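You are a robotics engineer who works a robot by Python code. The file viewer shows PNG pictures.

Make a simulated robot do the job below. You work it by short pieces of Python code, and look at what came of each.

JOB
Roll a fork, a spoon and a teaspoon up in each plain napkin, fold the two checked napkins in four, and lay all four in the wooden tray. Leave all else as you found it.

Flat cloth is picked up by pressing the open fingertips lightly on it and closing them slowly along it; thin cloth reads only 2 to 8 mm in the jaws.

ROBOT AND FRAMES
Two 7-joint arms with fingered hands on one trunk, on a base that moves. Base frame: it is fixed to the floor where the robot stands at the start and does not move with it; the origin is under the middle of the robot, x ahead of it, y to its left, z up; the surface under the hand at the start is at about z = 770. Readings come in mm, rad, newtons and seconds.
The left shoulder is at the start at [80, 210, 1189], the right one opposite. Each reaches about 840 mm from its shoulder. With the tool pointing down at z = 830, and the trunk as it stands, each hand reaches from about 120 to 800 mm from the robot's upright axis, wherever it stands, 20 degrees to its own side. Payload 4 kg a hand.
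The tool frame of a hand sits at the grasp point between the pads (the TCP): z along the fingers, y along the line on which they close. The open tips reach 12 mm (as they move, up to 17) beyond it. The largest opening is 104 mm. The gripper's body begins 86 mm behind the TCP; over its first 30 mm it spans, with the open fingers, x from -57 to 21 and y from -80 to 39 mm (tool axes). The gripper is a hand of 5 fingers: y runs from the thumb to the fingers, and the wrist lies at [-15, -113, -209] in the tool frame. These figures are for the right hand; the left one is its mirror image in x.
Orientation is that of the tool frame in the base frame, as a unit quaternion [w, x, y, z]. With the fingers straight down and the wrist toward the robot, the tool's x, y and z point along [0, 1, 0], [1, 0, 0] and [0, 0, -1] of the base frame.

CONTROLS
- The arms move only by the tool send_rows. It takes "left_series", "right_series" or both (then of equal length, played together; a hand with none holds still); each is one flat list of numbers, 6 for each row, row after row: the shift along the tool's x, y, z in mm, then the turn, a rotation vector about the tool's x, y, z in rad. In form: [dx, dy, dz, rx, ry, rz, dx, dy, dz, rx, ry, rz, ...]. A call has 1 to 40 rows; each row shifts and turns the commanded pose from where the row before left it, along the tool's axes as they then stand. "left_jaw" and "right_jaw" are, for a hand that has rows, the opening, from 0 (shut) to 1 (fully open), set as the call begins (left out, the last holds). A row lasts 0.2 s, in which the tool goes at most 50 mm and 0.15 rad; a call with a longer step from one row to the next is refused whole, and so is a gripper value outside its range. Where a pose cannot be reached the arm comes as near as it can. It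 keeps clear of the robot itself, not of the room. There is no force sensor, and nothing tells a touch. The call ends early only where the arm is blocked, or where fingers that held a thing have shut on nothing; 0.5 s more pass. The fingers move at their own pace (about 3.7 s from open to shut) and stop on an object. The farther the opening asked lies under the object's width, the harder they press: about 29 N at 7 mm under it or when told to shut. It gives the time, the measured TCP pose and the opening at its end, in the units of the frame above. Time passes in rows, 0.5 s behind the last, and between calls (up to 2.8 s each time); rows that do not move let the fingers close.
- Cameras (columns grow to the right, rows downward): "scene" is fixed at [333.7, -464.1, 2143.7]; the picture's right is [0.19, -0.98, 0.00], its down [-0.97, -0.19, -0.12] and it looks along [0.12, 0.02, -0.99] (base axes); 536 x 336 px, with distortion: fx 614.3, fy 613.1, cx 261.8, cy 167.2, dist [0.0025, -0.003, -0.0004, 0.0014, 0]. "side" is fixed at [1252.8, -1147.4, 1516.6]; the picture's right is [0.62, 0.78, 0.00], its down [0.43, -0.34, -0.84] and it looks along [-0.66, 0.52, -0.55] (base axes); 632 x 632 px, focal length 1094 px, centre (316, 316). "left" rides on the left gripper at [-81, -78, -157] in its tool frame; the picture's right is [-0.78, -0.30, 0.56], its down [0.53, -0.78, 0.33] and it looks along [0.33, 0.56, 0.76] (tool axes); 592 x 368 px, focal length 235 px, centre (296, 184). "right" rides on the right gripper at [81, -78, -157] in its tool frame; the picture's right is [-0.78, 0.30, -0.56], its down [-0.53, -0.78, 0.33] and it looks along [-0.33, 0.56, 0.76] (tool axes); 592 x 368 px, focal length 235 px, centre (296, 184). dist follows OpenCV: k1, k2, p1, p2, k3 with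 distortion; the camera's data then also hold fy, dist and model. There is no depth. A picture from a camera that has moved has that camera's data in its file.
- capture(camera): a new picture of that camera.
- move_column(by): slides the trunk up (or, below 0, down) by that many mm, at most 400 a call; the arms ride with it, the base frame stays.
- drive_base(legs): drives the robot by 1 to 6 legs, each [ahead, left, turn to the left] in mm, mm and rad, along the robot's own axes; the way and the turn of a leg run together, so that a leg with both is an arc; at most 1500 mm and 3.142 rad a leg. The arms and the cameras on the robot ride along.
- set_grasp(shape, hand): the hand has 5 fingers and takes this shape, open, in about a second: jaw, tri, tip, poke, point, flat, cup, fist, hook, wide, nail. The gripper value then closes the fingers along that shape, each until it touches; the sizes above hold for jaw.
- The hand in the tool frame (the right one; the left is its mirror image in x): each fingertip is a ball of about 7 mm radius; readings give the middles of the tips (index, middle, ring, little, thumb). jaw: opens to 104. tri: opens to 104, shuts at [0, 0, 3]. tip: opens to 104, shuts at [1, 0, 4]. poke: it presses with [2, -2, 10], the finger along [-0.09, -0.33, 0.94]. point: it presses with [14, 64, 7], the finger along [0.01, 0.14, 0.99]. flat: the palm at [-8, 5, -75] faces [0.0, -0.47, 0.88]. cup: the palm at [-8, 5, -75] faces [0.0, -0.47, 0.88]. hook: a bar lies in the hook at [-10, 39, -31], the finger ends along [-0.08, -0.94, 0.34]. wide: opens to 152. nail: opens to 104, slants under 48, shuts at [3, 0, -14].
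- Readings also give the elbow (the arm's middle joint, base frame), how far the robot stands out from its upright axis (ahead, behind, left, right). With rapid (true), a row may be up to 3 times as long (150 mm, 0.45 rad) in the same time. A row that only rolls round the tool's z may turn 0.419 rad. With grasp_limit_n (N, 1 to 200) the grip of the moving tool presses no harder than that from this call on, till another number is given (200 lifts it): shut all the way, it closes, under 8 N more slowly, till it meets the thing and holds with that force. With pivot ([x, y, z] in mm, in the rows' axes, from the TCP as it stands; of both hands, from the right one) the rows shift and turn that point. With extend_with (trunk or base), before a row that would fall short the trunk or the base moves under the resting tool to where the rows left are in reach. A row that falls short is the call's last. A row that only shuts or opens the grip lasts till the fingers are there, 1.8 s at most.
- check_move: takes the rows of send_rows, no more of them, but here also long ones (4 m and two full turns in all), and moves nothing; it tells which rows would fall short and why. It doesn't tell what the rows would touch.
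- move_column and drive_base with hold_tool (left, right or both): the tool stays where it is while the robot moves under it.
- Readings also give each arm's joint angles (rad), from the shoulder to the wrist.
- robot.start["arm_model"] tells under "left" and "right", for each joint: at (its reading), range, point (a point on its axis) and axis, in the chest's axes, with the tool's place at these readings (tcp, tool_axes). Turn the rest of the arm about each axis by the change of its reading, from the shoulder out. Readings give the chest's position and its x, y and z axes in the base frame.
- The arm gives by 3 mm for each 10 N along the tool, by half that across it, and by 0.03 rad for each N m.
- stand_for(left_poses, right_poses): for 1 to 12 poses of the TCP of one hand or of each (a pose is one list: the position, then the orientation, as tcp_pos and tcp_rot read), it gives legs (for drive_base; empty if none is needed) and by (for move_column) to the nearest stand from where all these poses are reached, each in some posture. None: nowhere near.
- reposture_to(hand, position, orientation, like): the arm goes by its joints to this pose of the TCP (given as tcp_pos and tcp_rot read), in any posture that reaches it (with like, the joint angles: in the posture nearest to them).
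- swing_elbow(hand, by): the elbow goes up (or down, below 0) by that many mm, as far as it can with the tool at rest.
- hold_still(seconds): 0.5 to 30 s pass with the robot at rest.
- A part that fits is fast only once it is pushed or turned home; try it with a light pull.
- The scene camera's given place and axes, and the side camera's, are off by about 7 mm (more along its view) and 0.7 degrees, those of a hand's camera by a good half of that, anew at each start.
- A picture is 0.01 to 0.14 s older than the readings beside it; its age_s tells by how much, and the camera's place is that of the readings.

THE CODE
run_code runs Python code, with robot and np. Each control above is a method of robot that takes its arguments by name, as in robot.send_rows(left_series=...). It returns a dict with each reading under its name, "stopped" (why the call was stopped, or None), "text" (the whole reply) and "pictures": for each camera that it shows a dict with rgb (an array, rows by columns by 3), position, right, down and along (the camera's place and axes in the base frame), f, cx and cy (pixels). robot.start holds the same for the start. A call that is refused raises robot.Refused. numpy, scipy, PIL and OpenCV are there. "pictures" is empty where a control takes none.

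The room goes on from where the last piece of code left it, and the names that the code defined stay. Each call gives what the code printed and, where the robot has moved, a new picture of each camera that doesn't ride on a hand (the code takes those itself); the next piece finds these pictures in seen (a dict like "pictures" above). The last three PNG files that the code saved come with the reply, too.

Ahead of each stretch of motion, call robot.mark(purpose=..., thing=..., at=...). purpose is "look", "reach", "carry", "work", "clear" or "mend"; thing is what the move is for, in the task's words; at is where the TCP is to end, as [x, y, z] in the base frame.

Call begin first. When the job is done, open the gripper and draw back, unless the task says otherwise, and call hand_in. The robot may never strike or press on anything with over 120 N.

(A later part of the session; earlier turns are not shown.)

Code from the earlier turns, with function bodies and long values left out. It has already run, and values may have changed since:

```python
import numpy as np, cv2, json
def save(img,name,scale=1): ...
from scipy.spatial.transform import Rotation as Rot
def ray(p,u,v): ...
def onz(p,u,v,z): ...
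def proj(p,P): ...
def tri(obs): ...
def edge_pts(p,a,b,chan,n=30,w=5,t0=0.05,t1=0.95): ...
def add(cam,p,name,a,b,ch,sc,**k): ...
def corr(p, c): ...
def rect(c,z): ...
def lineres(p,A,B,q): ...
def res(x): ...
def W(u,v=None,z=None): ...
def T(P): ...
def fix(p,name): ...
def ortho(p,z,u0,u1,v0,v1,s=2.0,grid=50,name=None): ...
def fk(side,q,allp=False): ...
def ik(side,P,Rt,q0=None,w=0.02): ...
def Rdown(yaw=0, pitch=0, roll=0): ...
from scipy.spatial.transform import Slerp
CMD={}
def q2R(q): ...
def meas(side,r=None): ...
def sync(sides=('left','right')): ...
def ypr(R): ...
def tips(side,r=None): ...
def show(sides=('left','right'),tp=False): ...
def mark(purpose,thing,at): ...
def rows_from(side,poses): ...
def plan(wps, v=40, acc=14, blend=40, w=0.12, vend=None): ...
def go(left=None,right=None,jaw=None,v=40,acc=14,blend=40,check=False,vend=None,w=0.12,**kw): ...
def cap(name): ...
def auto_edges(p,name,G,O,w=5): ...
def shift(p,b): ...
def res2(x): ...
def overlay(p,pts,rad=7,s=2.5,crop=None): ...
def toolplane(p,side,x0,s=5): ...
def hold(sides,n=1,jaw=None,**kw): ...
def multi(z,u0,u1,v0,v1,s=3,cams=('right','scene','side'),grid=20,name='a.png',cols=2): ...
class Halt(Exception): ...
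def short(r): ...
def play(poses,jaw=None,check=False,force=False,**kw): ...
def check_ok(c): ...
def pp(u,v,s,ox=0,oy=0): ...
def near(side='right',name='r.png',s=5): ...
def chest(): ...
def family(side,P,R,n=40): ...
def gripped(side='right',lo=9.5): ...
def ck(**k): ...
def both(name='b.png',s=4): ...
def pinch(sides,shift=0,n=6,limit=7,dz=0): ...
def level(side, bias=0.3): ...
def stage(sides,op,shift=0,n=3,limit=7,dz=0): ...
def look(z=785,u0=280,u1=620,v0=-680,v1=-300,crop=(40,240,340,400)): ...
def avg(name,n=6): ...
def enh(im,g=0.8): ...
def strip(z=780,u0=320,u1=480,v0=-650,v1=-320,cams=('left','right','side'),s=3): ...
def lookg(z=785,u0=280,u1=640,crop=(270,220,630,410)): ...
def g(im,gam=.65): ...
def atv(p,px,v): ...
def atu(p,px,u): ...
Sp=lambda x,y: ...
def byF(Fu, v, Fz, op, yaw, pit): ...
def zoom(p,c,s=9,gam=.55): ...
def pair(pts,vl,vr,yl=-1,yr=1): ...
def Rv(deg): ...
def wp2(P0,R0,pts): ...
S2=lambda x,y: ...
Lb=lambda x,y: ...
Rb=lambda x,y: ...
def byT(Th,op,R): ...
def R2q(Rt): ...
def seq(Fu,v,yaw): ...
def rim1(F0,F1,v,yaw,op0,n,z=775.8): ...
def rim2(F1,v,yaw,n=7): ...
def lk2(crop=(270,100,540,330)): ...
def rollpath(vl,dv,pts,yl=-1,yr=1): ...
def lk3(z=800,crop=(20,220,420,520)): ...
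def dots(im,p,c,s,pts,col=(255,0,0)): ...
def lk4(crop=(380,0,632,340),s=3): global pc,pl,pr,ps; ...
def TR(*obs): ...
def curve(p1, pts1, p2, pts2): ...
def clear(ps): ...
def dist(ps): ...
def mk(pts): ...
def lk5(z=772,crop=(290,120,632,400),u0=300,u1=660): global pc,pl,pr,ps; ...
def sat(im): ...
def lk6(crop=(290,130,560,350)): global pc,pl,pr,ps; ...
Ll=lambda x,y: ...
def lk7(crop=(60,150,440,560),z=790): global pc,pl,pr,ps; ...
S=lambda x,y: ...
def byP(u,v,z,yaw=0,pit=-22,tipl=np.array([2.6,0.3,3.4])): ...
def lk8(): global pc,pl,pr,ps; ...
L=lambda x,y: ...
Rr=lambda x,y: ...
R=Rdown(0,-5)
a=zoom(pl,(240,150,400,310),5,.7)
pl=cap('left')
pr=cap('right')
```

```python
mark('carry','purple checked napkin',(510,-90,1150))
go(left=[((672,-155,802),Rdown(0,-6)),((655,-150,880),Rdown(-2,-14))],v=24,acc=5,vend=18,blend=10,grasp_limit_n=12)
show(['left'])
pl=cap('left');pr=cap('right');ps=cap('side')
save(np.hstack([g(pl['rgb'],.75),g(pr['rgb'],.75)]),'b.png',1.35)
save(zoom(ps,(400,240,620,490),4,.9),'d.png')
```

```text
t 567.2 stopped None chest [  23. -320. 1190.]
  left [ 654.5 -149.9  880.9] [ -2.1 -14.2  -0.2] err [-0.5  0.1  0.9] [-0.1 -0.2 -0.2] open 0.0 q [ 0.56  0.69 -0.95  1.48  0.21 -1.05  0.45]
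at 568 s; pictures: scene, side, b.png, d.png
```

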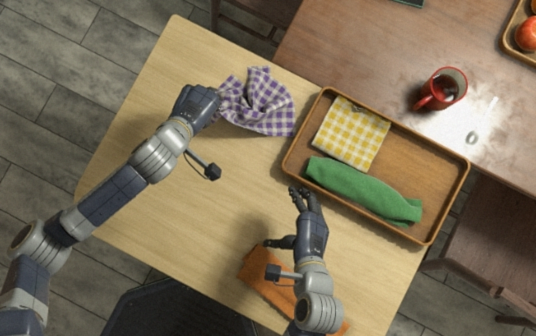

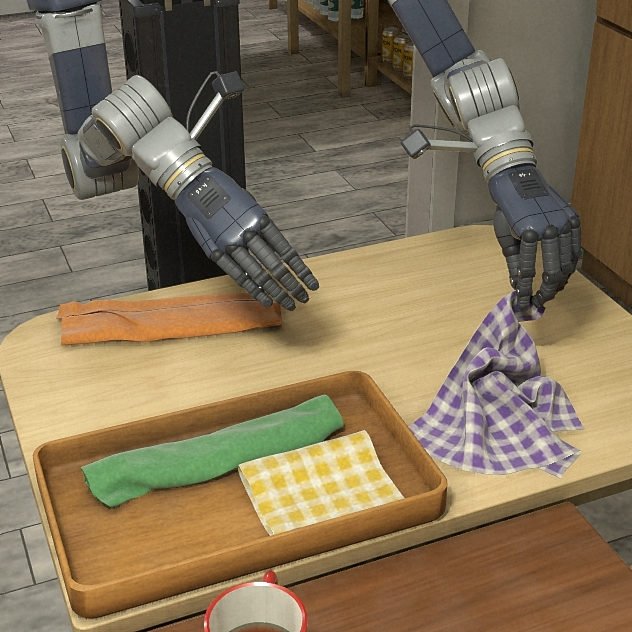

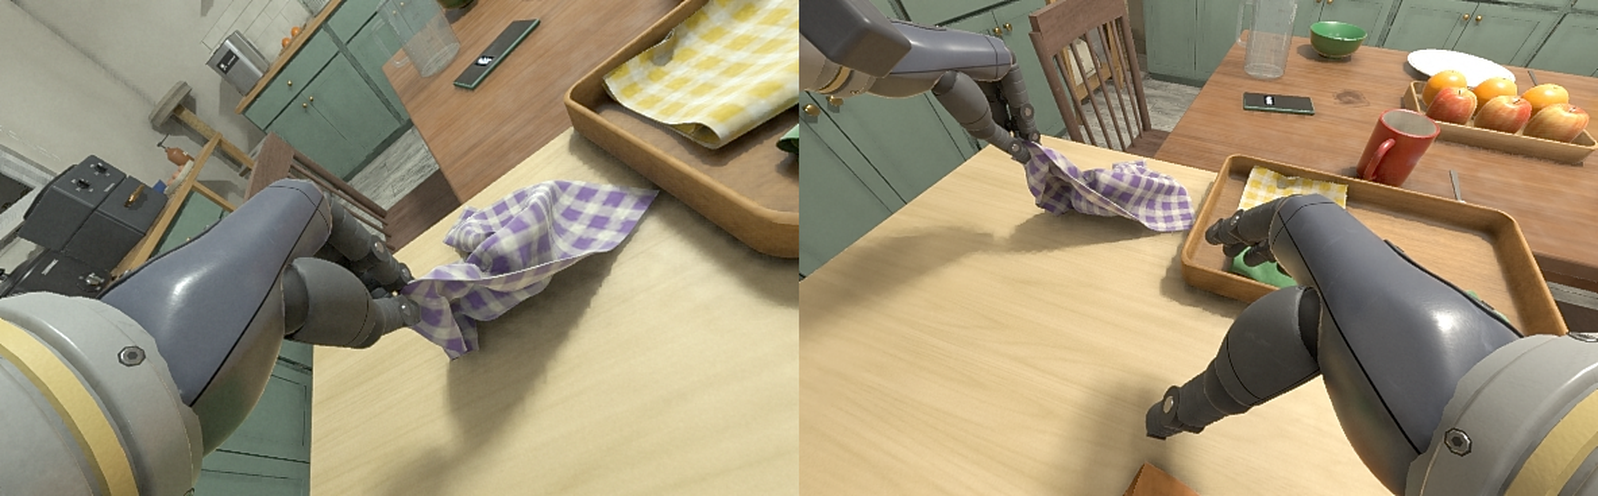

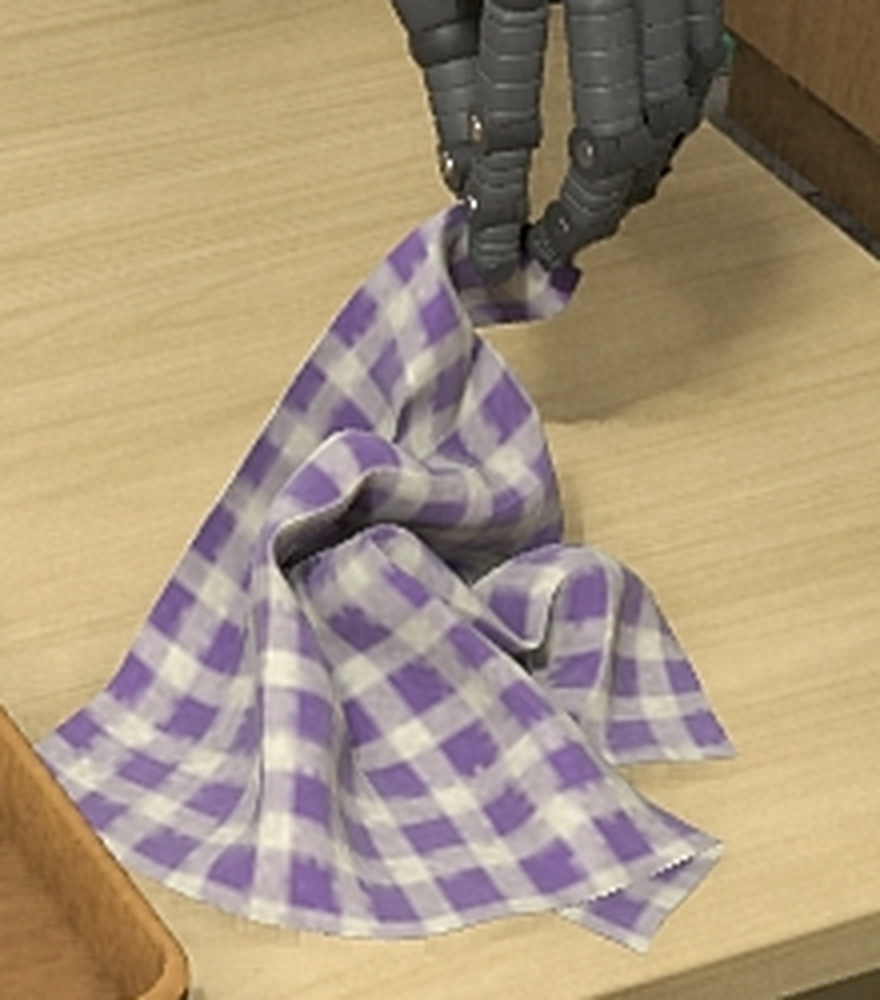

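```python
wl=[((600,-125,1020),Rdown(-8,-30)),((510,-90,1135),Rdown(-12,-42))]
wr=[((515,-350,900),Rdown(0,-2,52)),((510,-310,900),Rdown(0,0,70))]
print(ck(left=wl,right=wr,v=30,acc=10,vend=5))
go(left=wl,right=wr,v=30,acc=10,vend=5,blend=50,jaw={'right':32},grasp_limit_n=12)
show();lk4((380,0,632,340))
```

```text
(14, ['every row is in reach'])
t 571.4 stopped None chest [  22. -320. 1190.]
  left [ 509.5  -88.7 1135.6] [-11.9 -42.1  -0.4] err [-0.5  1.3  0.6] [ 0.1 -0.1 -0.4] open 0.0 q [ 1.07  0.71 -0.75  2.29  0.74 -1.24  0.17]
  right [ 509.7 -310.8  899.7] [-0.2  0.2 69.9] err [-0.3 -0.8 -0.3] [-0.2  0.2 -0.1] open 32.8 q [-0.38  0.07  0.34  1.67  1.07 -0.96  0.21]
at 573 s; pictures: scene, side, b.png, d.png
```

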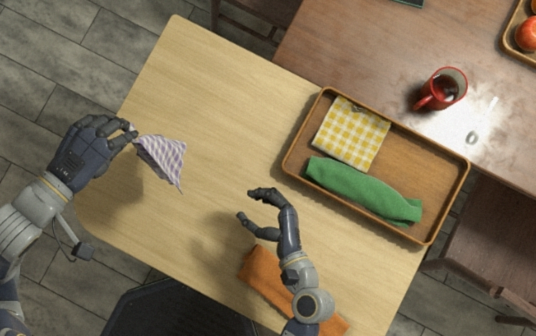

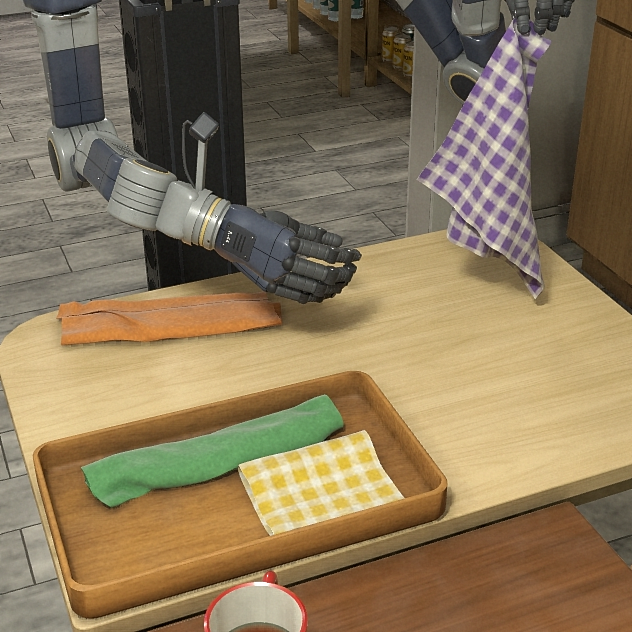

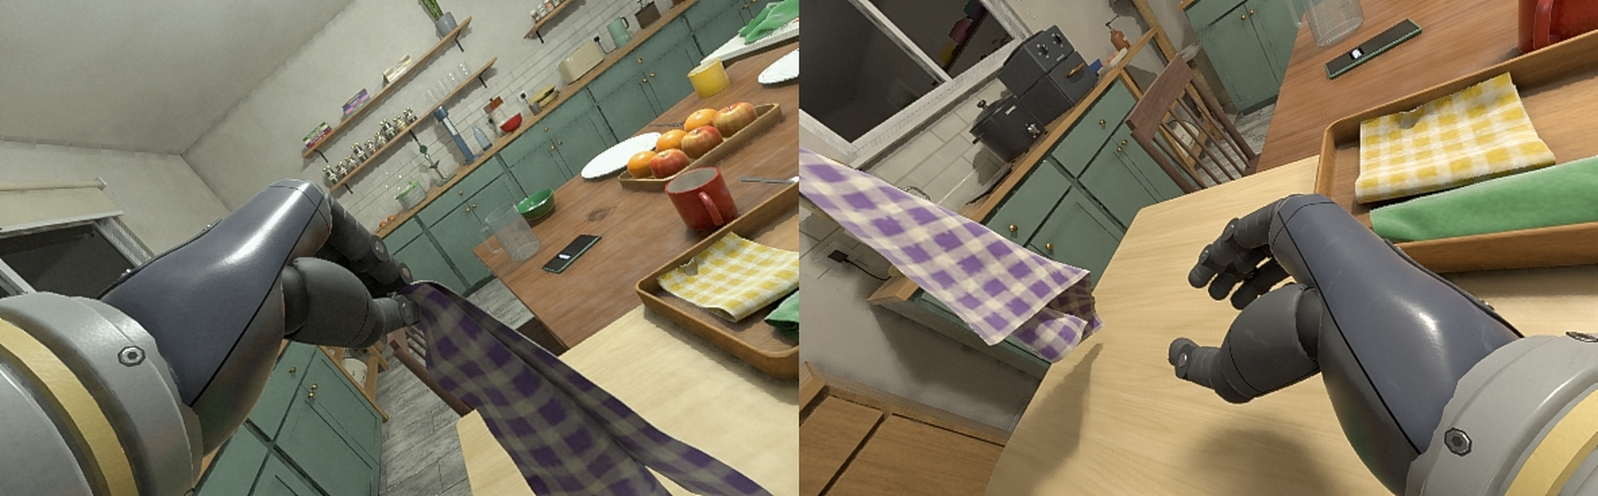

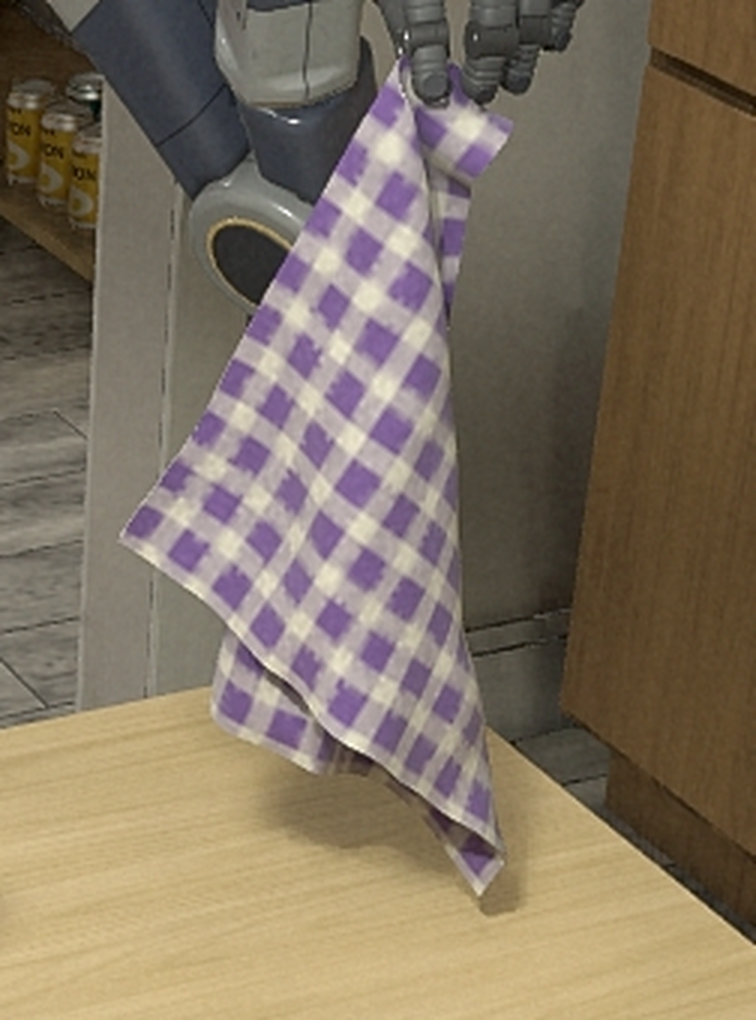

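```python
pr=avg('right',3);ps=avg('side',3);pc=avg('scene',3);pl=avg('left',3)
save(zoom(pr,(60,160,240,290),6,.8),'b.png');save(zoom(ps,(405,120,515,260),7,.9),'d.png');save(zoom(pc,(120,115,200,205),9,.9),'a.png');print(robot.capture(camera='side')['time'])
```

```text
Traceback (most recent call last):
  File "code234", line 2, in <module>
    save(zoom(pr,(60,160,240,290),6,.8),'b.png');save(zoom(ps,(405,120,515,260),7,.9),'d.png');save(zoom(pc,(120,115,200,205),9,.9),'a.png');print(robot.capture(camera='side')['time'])
                                                                                                                                                   ~~~~~~~~~~~~~~~~~~~~~~~~~~~~^^^^^^^^
KeyError: 'time'
at 574 s; pictures: b.png, d.png, a.png
```

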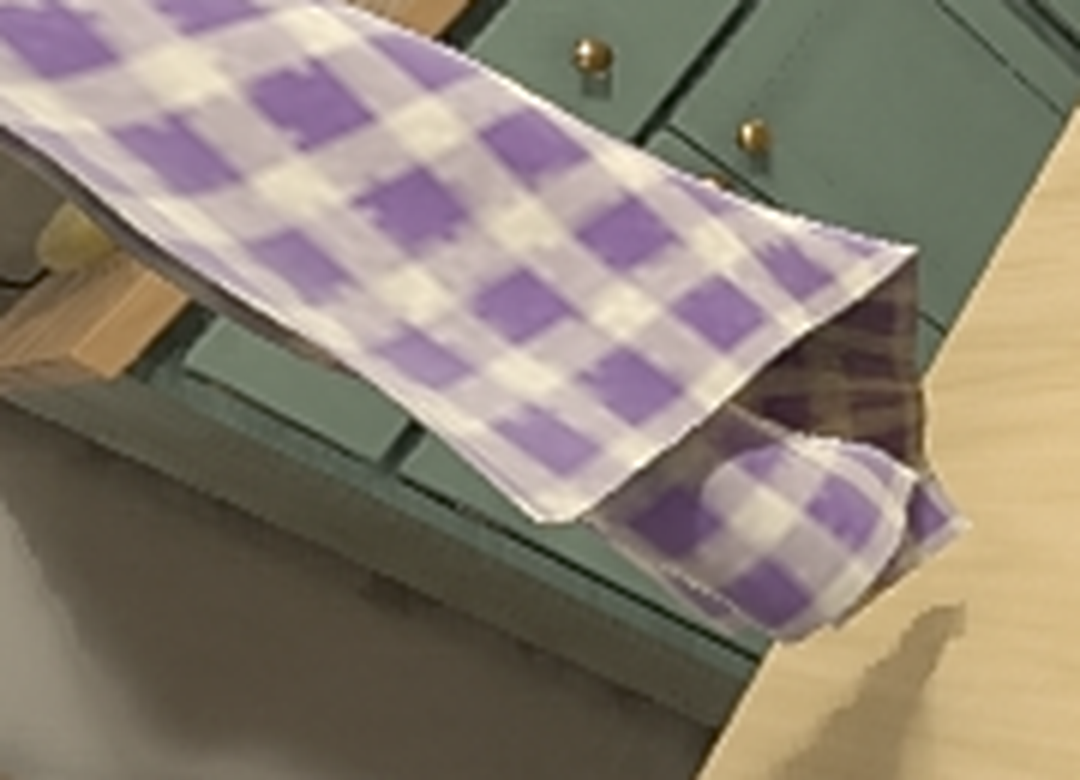

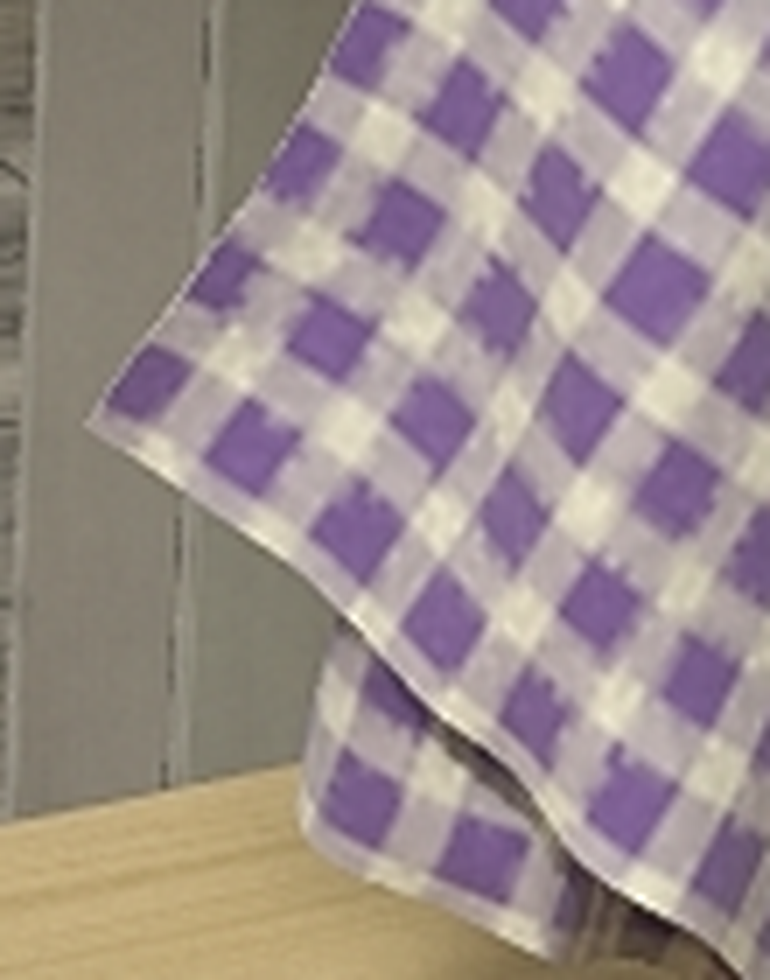

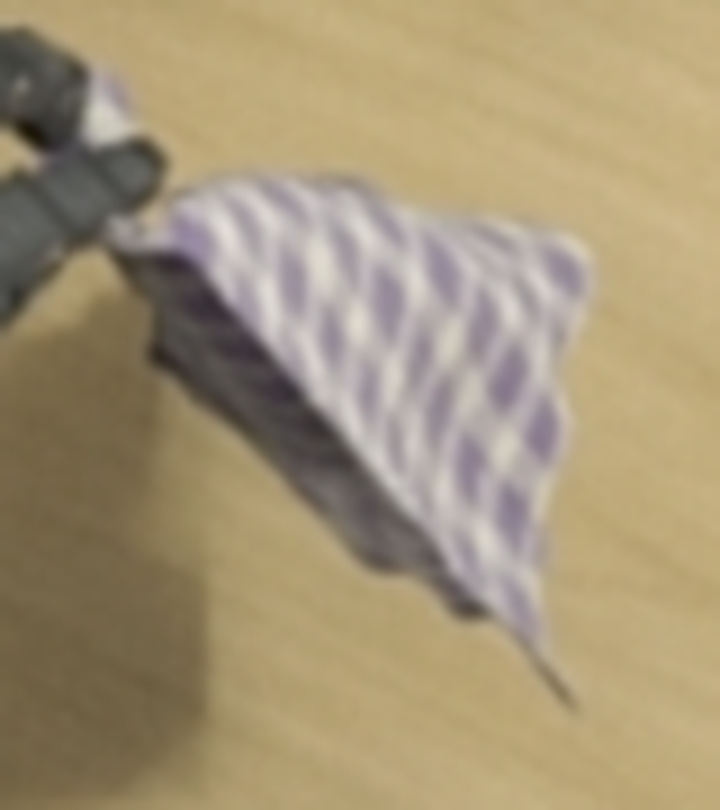

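```python
Rr=lambda x,y:pp(x,y,6,60,160);S=lambda x,y:pp(x,y,7,405,120);C=lambda x,y:pp(x,y,9,120,115)
c0,e=TR((pr,Rr(540,521)),(ps,S(85,425)));print(c0,e,TR((pr,Rr(540,521)),(ps,S(85,425)),(pc,C(577,712))))
prs=[((545,442),(148,380)),((420,358),(225,277)),((300,267),(300,163)),((632,387),(252,445)),((520,307),(330,337)),((718,315),(357,528)),((412,205),(398,222))]
X=[]
for a,b in prs:
    x,e=TR((pr,Rr(*a)),(ps,S(*b)));X.append(x);print(x,e)
X=np.array(X);print(np.linalg.norm(X[0]-X[1]),np.linalg.norm(X[1]-X[2]),np.linalg.norm(X[0]-X[3]),np.linalg.norm(X[3]-X[5]))
P=X[[0,1,3,4]];n=np.linalg.svd(P-P.mean(0))[2][2];print('normal',n.round(2),'e1',((X[1]-X[0])/np.linalg.norm(X[1]-X[0])).round(2),'e2',((X[3]-X[0])/np.linalg.norm(X[3]-X[0])).round(2))
print(np.linalg.norm(c0-meas('left')[0]))
```

```text
[ 469.1 -195.   948.4] [0.1, 0.1] (array([ 468.8, -193.5,  948. ]), [0.5, 1.2, 1.2])
[ 478.6 -189.2  956.1] [3.4, 3.4]
[ 482.5 -177.4  974.6] [3.4, 3.4]
[ 487.  -166.8  994.1] [4.5, 4.5]
[ 494.2 -177.6  947.3] [4.8, 4.8]
[ 498.4 -166.1  966.5] [5.2, 5.2]
[ 514.6 -168.3  939.1] [5.1, 5.1]
[ 504.9 -158.   987.9] [5.8, 5.8]
22.28676737438607 22.646412519425674 21.339165869358624 23.872368964977063
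normal [ 0.66 -0.69  0.29] e1 [0.17 0.53 0.83] e2 [ 0.73  0.54 -0.41]
219.02103376507227
at 574 s; pictures: none, as the robot has not moved
```

```python
prs=[((545,442),(252,445)),((420,358),(330,337)),((300,267),(398,222)),((632,387),(357,528)),((520,307),(432,422)),((718,315),(443,622)),((412,205),(497,305))]
X=[]
for a,b in prs:
    x,e=TR((pr,Rr(*a)),(ps,S(*b)));X.append(x);print(x,e)
X=np.array(X);print(np.linalg.norm(X[0]-X[1]),np.linalg.norm(X[1]-X[2]),np.linalg.norm(X[0]-X[3]),np.linalg.norm(X[3]-X[5]))
print('edge1');curve(ps,[S(*q) for q in [(130,350),(200,262),(270,160),(350,10)]],pr,[Rr(*q) for q in [(540,521),(450,450),(360,375),(200,270),(80,180),(0,125)]])
print('edge2');curve(ps,[S(*q) for q in [(160,478),(240,535),(310,585)]],pr,[Rr(*q) for q in [(540,521),(580,515),(640,470),(730,400),(820,325)]])
```

```text
[ 483.4 -170.4  946.4] [0.0, 0.0]
[ 487.5 -159.   966.5] [0.3, 0.3]
[ 492.1 -150.2  987.3] [0.2, 0.2]
[ 500.5 -158.8  936. ] [0.2, 0.2]
[ 504.9 -148.3  956.3] [0.2, 0.2]
[ 521.6 -153.1  927.7] [0.4, 0.4]
[ 511.6 -141.6  979.2] [0.1, 0.1]
23.468702563201084 23.04864421175351 23.1328770368063 23.379264316911264
edge1
   [ 472.7 -189.1  962.9] [0.1, 0.1]
   [ 477.8 -179.4  979.6] [0.2, 0.2]
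   [ 481.1 -169.1  997.5] [0.0, 0.0]
   [ 486.6 -158.9 1024.6] [0.0, 0.0]
edge2
   [ 475.7 -183.6  939.2] [0.0, 0.0]
   [ 486.9 -173.6  931.6] [0.0, 0.0]
   [ 496.8 -165.   925.1] [0.1, 0.1]
at 574 s; pictures: none, as the robot has not moved
```

```python
Pp=np.array([481,-178.6,953.7]);Rp=Rdown(-32,-3,70)
print(Rp.round(2))
mark('reach','purple checked napkin',Pp)
wp=[(Pp-75*Rp[:,2],Rdown(-26,-2,70)),(Pp-40*Rp[:,2],Rp)]
print(ck(right=wp+[(Pp,Rp)],v=25,acc=10,vend=5))
go(right=wp,v=25,acc=10,vend=8,blend=20,jaw={'right':28})
show(['right'])
pr=cap('right');ps=cap('side');pc=cap('scene')
save(zoom(pr,(150,130,400,330),4,.8),'b.png');save(zoom(ps,(340,110,520,270),5,.9),'d.png');save(zoom(pc,(130,130,250,240),8,.9),'a.png')
```

```text
[[ 0.14  0.85  0.51]
 [ 0.32 -0.53  0.79]
 [ 0.94  0.05 -0.34]]
(11, ['every row is in reach'])
t 576.2 stopped None chest [  22. -320. 1190.]
  right [ 460.5 -210.5  967.9] [-32.1  -3.   70.1] err [ 0.  -0.4  0.5] [-0.1  0.   0.1] open 29.5 q [-0.63  0.03 -0.31  1.92 -0.83 -0.88  2.11]
at 576 s; pictures: scene, side, b.png, d.png, a.png
```

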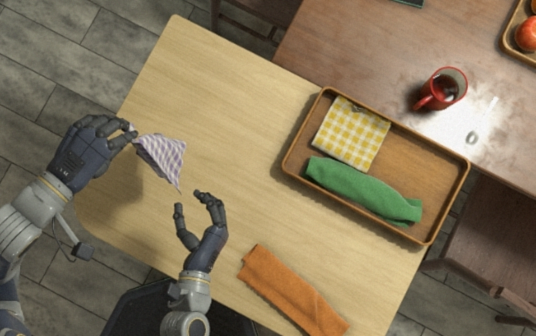

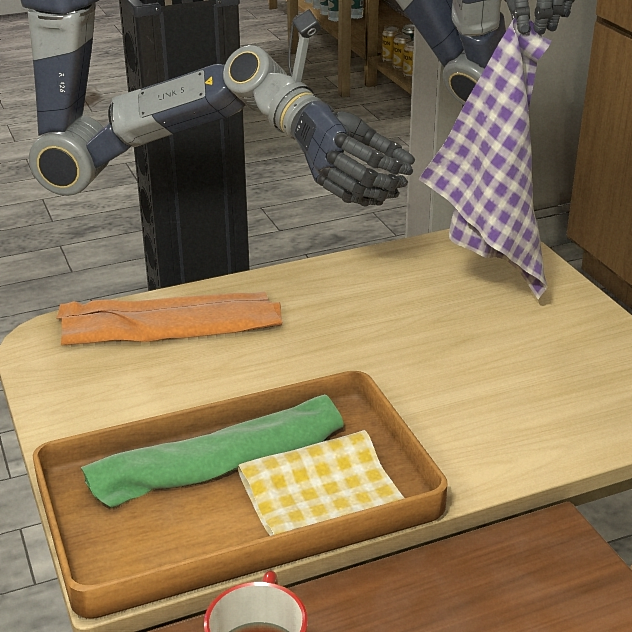

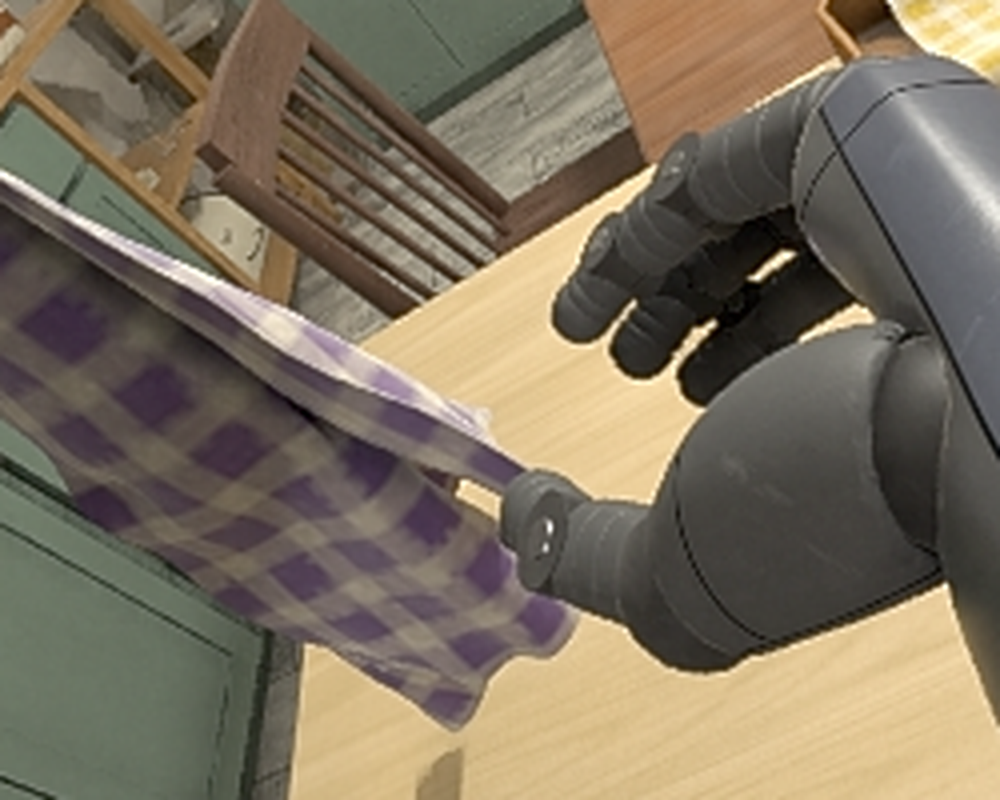

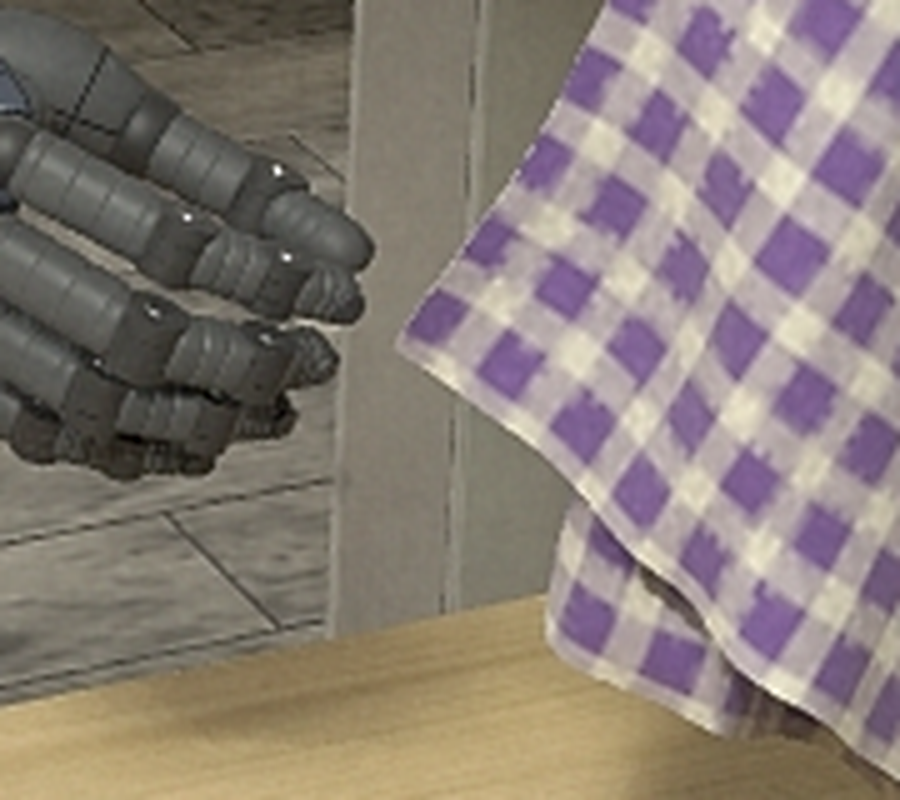

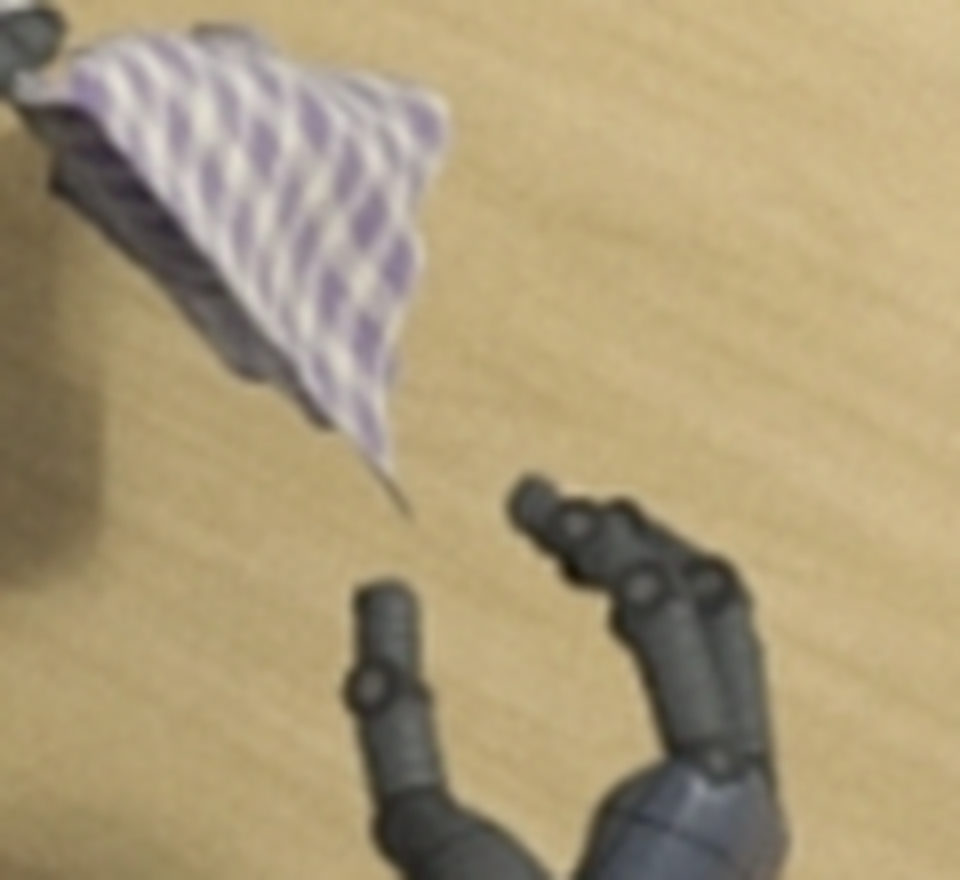

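```python
go(right=[(Pp-2*Rp[:,2],Rp)],v=12,acc=8,vend=5)
hold(['right'],1,jaw={'right':0},grasp_limit_n=9)
show(['right'],True)
pr=cap('right');ps=cap('side');pc=cap('scene')
save(zoom(pr,(150,130,400,330),4,.8),'b.png');save(zoom(ps,(340,110,520,270),5,.9),'d.png')
```

```text
t 579.1 stopped None chest [  22. -320. 1190.]
  right [ 480.  -180.8  954.5] [-32.2  -3.1  70. ] err [-0.  -0.6  0.1] [-0.2 -0.1  0. ] open 0.0 q [-0.65  0.13 -0.32  1.78 -0.86 -0.87  2.18]
    tool tips [[6.5, 3.4, 4.2], [-10.9, 1.2, 4.4], [-26.9, 0.5, 1.3], [-43.2, 2.0, -12.5], [0.4, -9.2, 4.2]]
    tips [[485.9, -177.2, 959.3], [481.7, -181.4, 942.8], [477.3, -188.5, 928.8], [469.2, -205.3, 918.3], [474.4, -172.4, 952.9]]
at 580 s; pictures: scene, side, b.png, d.png
```

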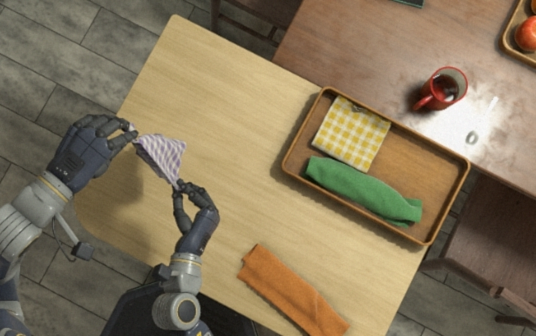

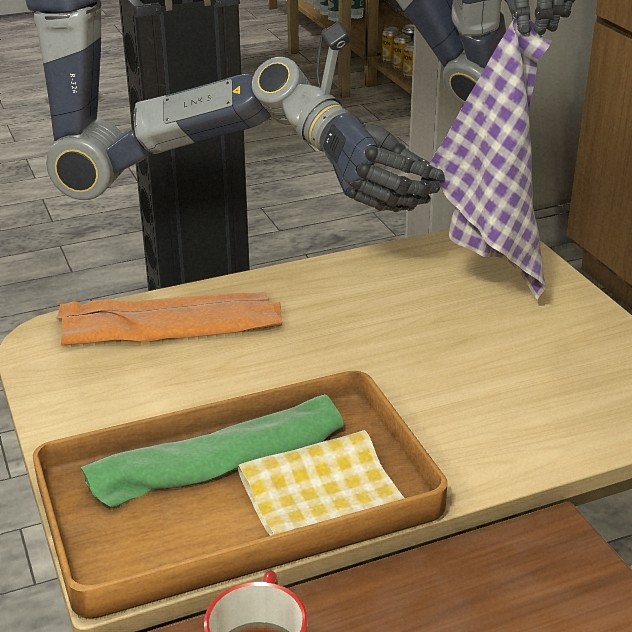

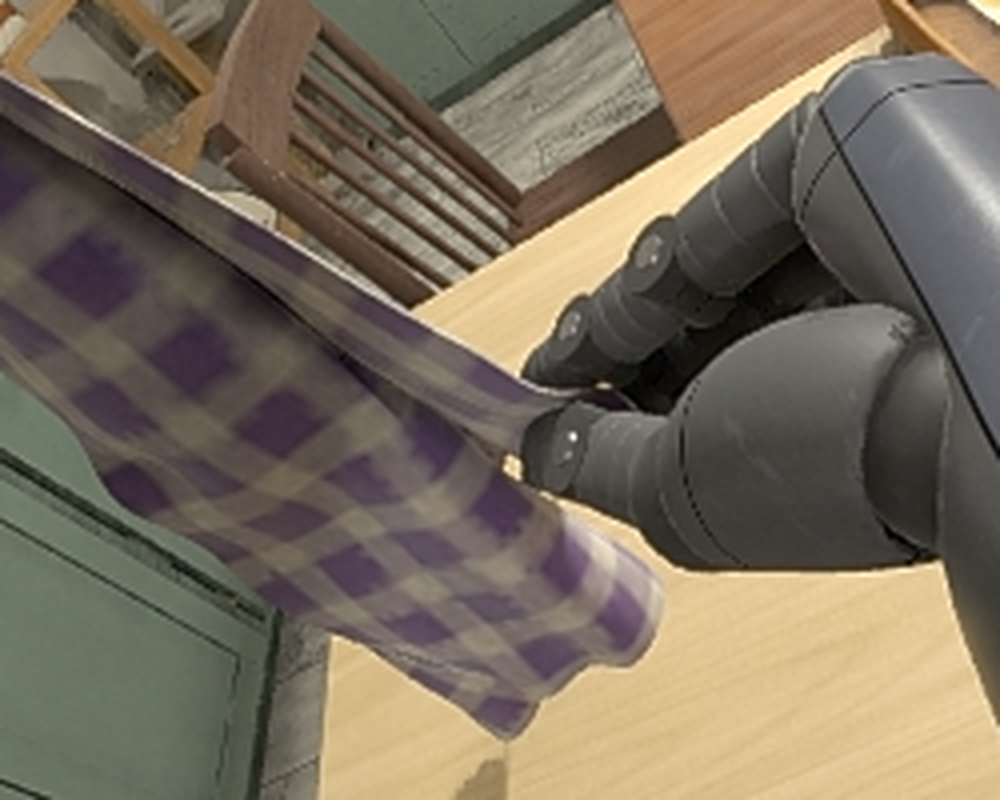

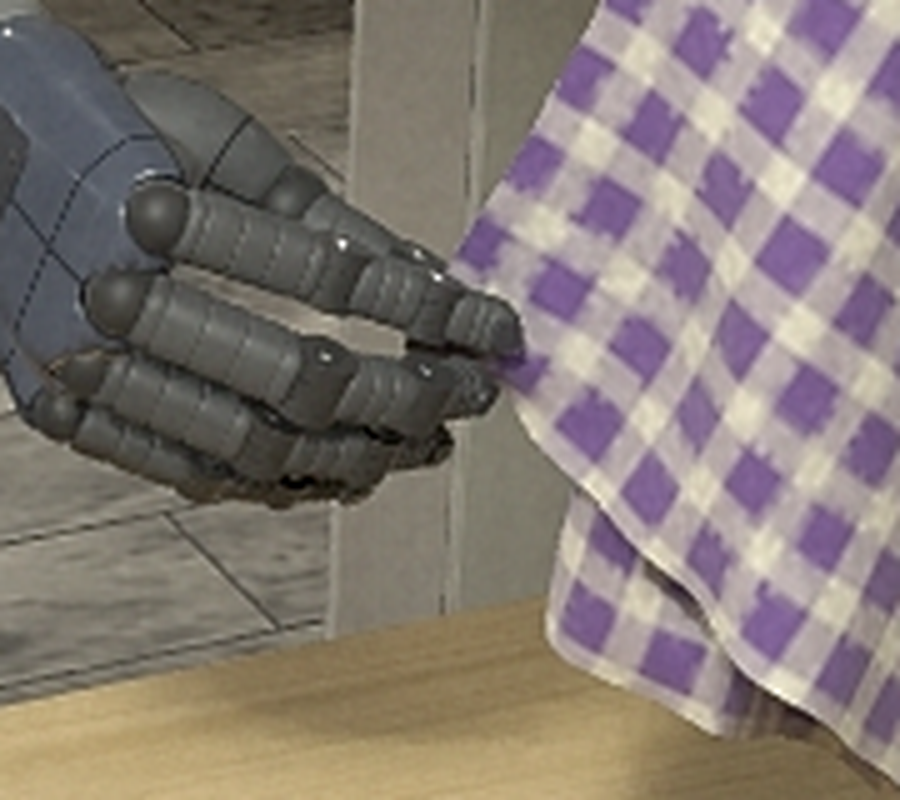

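```python
def slerpR(A,B,f): return Slerp([0,1],Rot.from_matrix([A,B]))(f).as_matrix()
L0,RL0=CMD['left'];R0,RR0=CMD['right'];print(np.linalg.norm(L0-R0))
c_0=(L0+R0)/2;c_1=np.array([497,-250,1050.]);d0=L0-R0;a0=np.degrees(np.arctan2(d0[2],d0[1]))
RL1=Rdown(15,-5,-65);RR1=Rdown(8,-40,10)
wl=[];wr=[]
for f in np.linspace(0,1,7)[1:]:
    a=np.radians(a0+(-58-a0)*f);du=d0[0]*(1-f)-15*f;r_=np.sqrt(196**2-du**2);d=np.array([du,r_*np.cos(a),r_*np.sin(a)]);c=c_0+(c_1-c_0)*f
    wl.append((c+d/2,slerpR(RL0,RL1,f)));wr.append((c-d/2,slerpR(RR0,RR1,f)))
pp_=plan(dict(left=wl,right=wr),v=28,acc=8,blend=30,w=0.13,vend=6)
print(clear(pp_),dist(pp_),wl[-1][0],wr[-1][0]);print(ck(left=wl,right=wr,v=28,acc=8,blend=30,w=0.13,vend=6))
```

```text
204.09689510996012
[111. 116. 125. 136. 147. 156. 162. 164. 164. 161. 156. 152. 150. 149.] [201. 198. 195. 193. 193. 193. 193. 193. 193. 193. 193. 193. 195. 196.] [ 489.5   -198.22   967.135] [ 504.5   -301.78  1132.865]
(14, ['every row is in reach'])
at 580 s; pictures: scene, side
```

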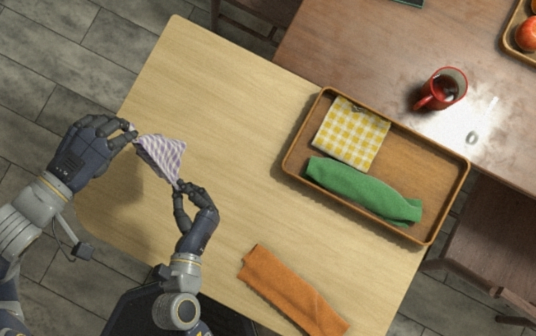

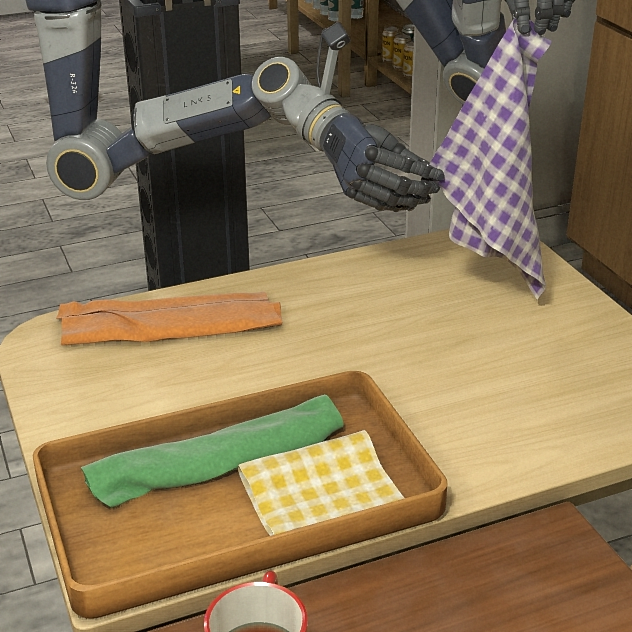

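```python
mark('carry','purple checked napkin',wr[-1][0])
go(left=wl,right=wr,v=28,acc=8,blend=30,w=0.13,vend=6,grasp_limit_n=12)
pl=cap('left');ps=cap('side');a=zoom(ps,(330,0,600,330),3,.9)
hold(['left'],1,jaw={'left':30})
P,R=CMD['left']
go(left=[(P-55*R[:,2]+np.array([0,0,-35]),R)],v=20,acc=8,vend=8)
show()
pl=cap('left');pr=cap('right');ps=cap('side');pc=cap('scene')
save(np.hstack([g(pl['rgb'],.85),g(pr['rgb'],.85)]),'b.png',1.35)
save(np.hstack([a,zoom(ps,(330,0,600,330),3,.9)]),'d.png')
```

```text
t 586.7 stopped None chest [  22. -320. 1190.]
  left [ 474.3 -150.3  956.6] [ 15.   -4.9 -65.3] err [-0.3  0.3  1.3] [ 0.   0.1 -0.3] open 32.0 q [ 1.18 -0.05 -0.64  1.99  1.1  -1.3   0.16]
  right [ 504.4 -302.9 1133.3] [  7.9 -40.2  10. ] err [-0.1 -1.1  0.4] [-0.1 -0.2  0. ] open 0.0 q [-0.41  0.61 -0.26  2.18 -0.31 -1.48  0.39]
at 588 s; pictures: scene, side, b.png, d.png
```

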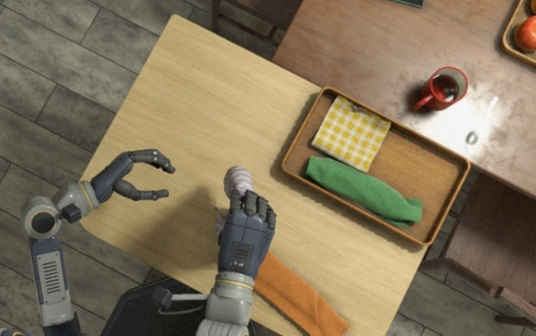

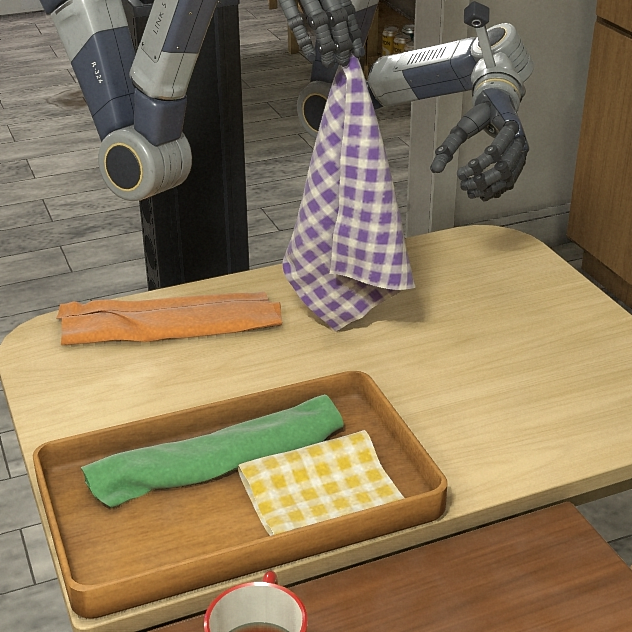

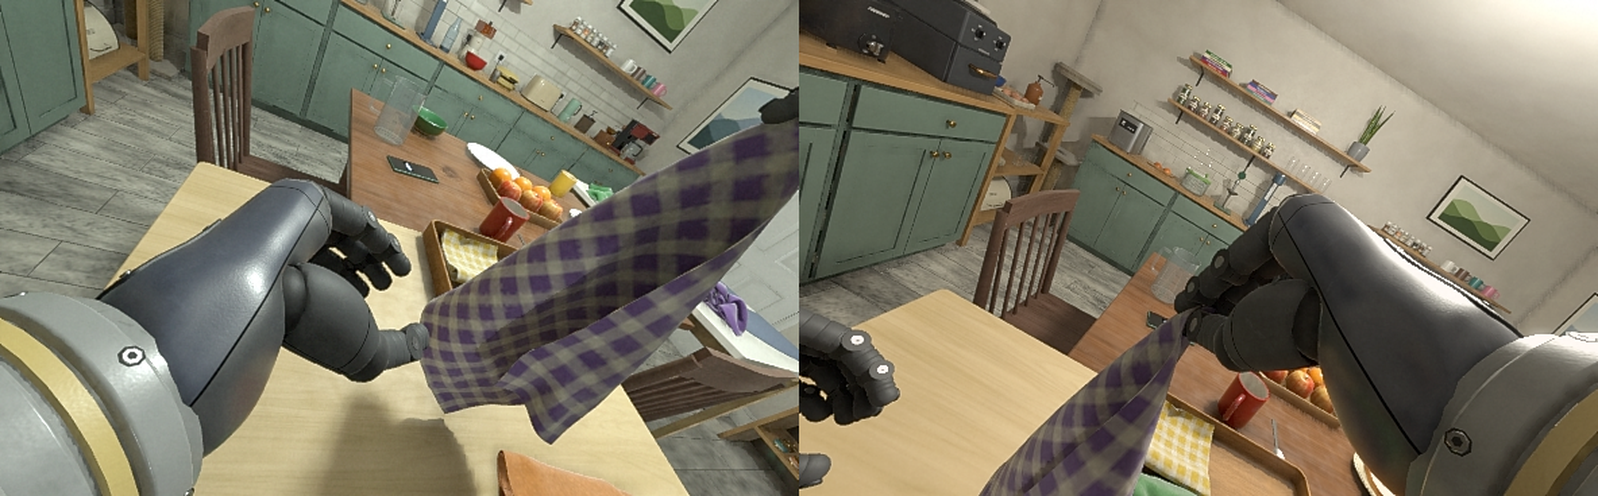

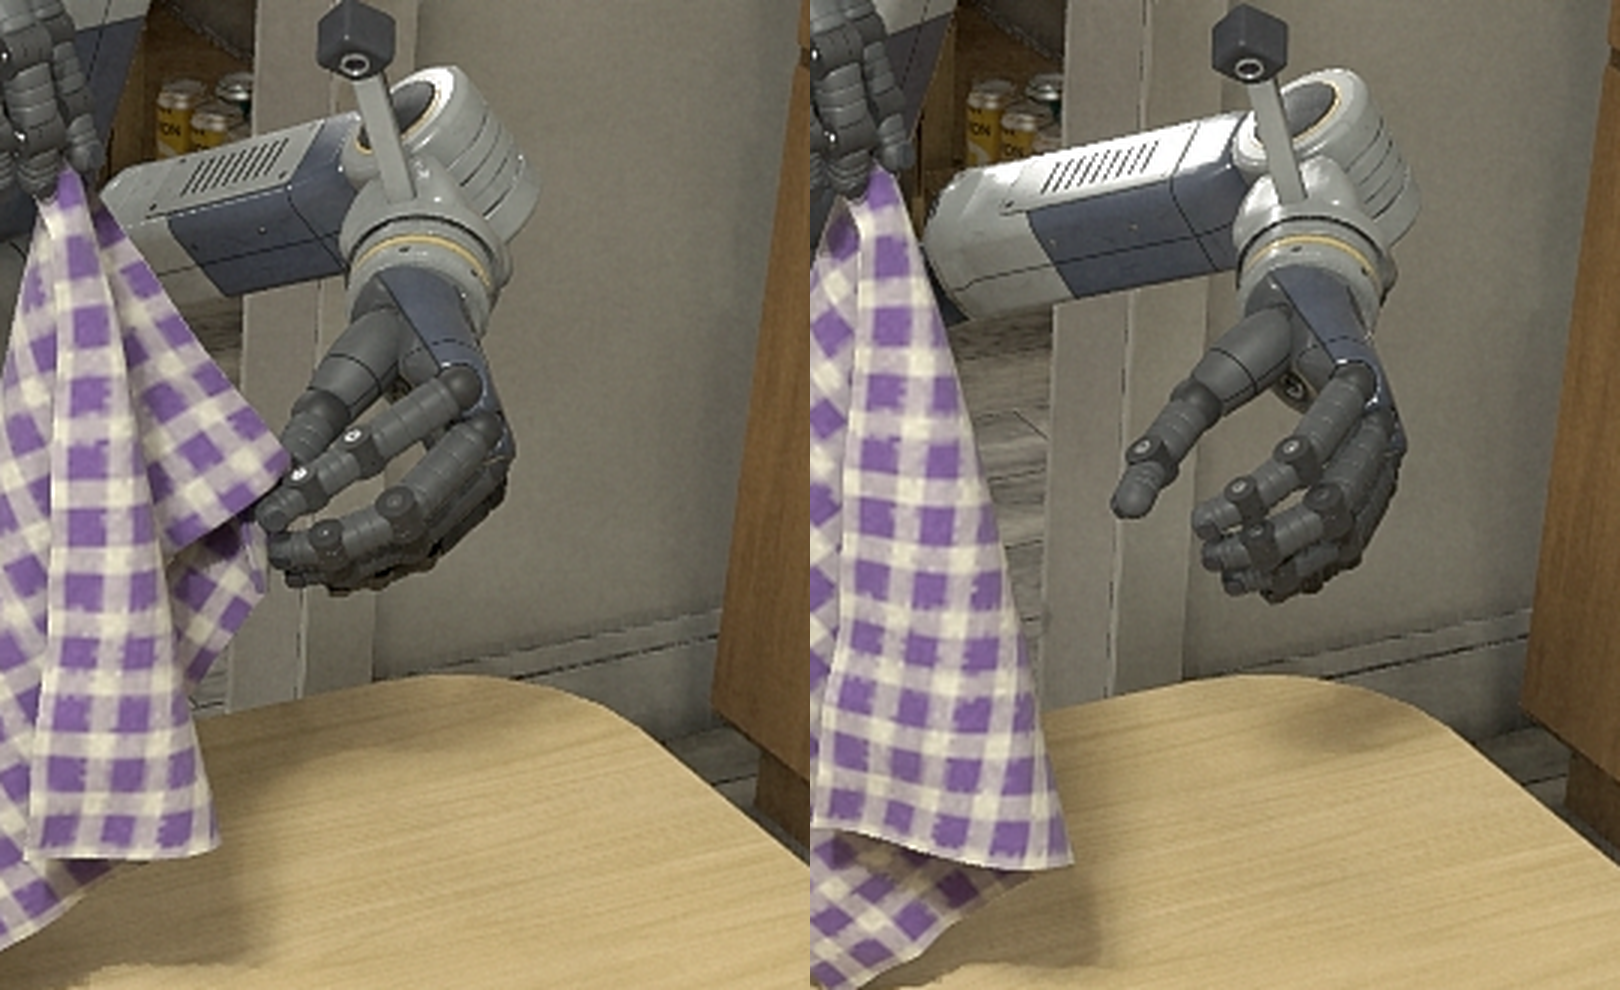

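```python
pl=avg('left',4);ps=avg('side',3);pc=avg('scene',4);pr=avg('right',3)
save(zoom(pl,(300,150,520,345),5,.55),'a.png');save(zoom(pc,(190,155,290,255),9,.8),'b.png');save(zoom(ps,(270,150,430,340),5,.9),'d.png')
```

```text
at 589 s; pictures: a.png, b.png, d.png
```

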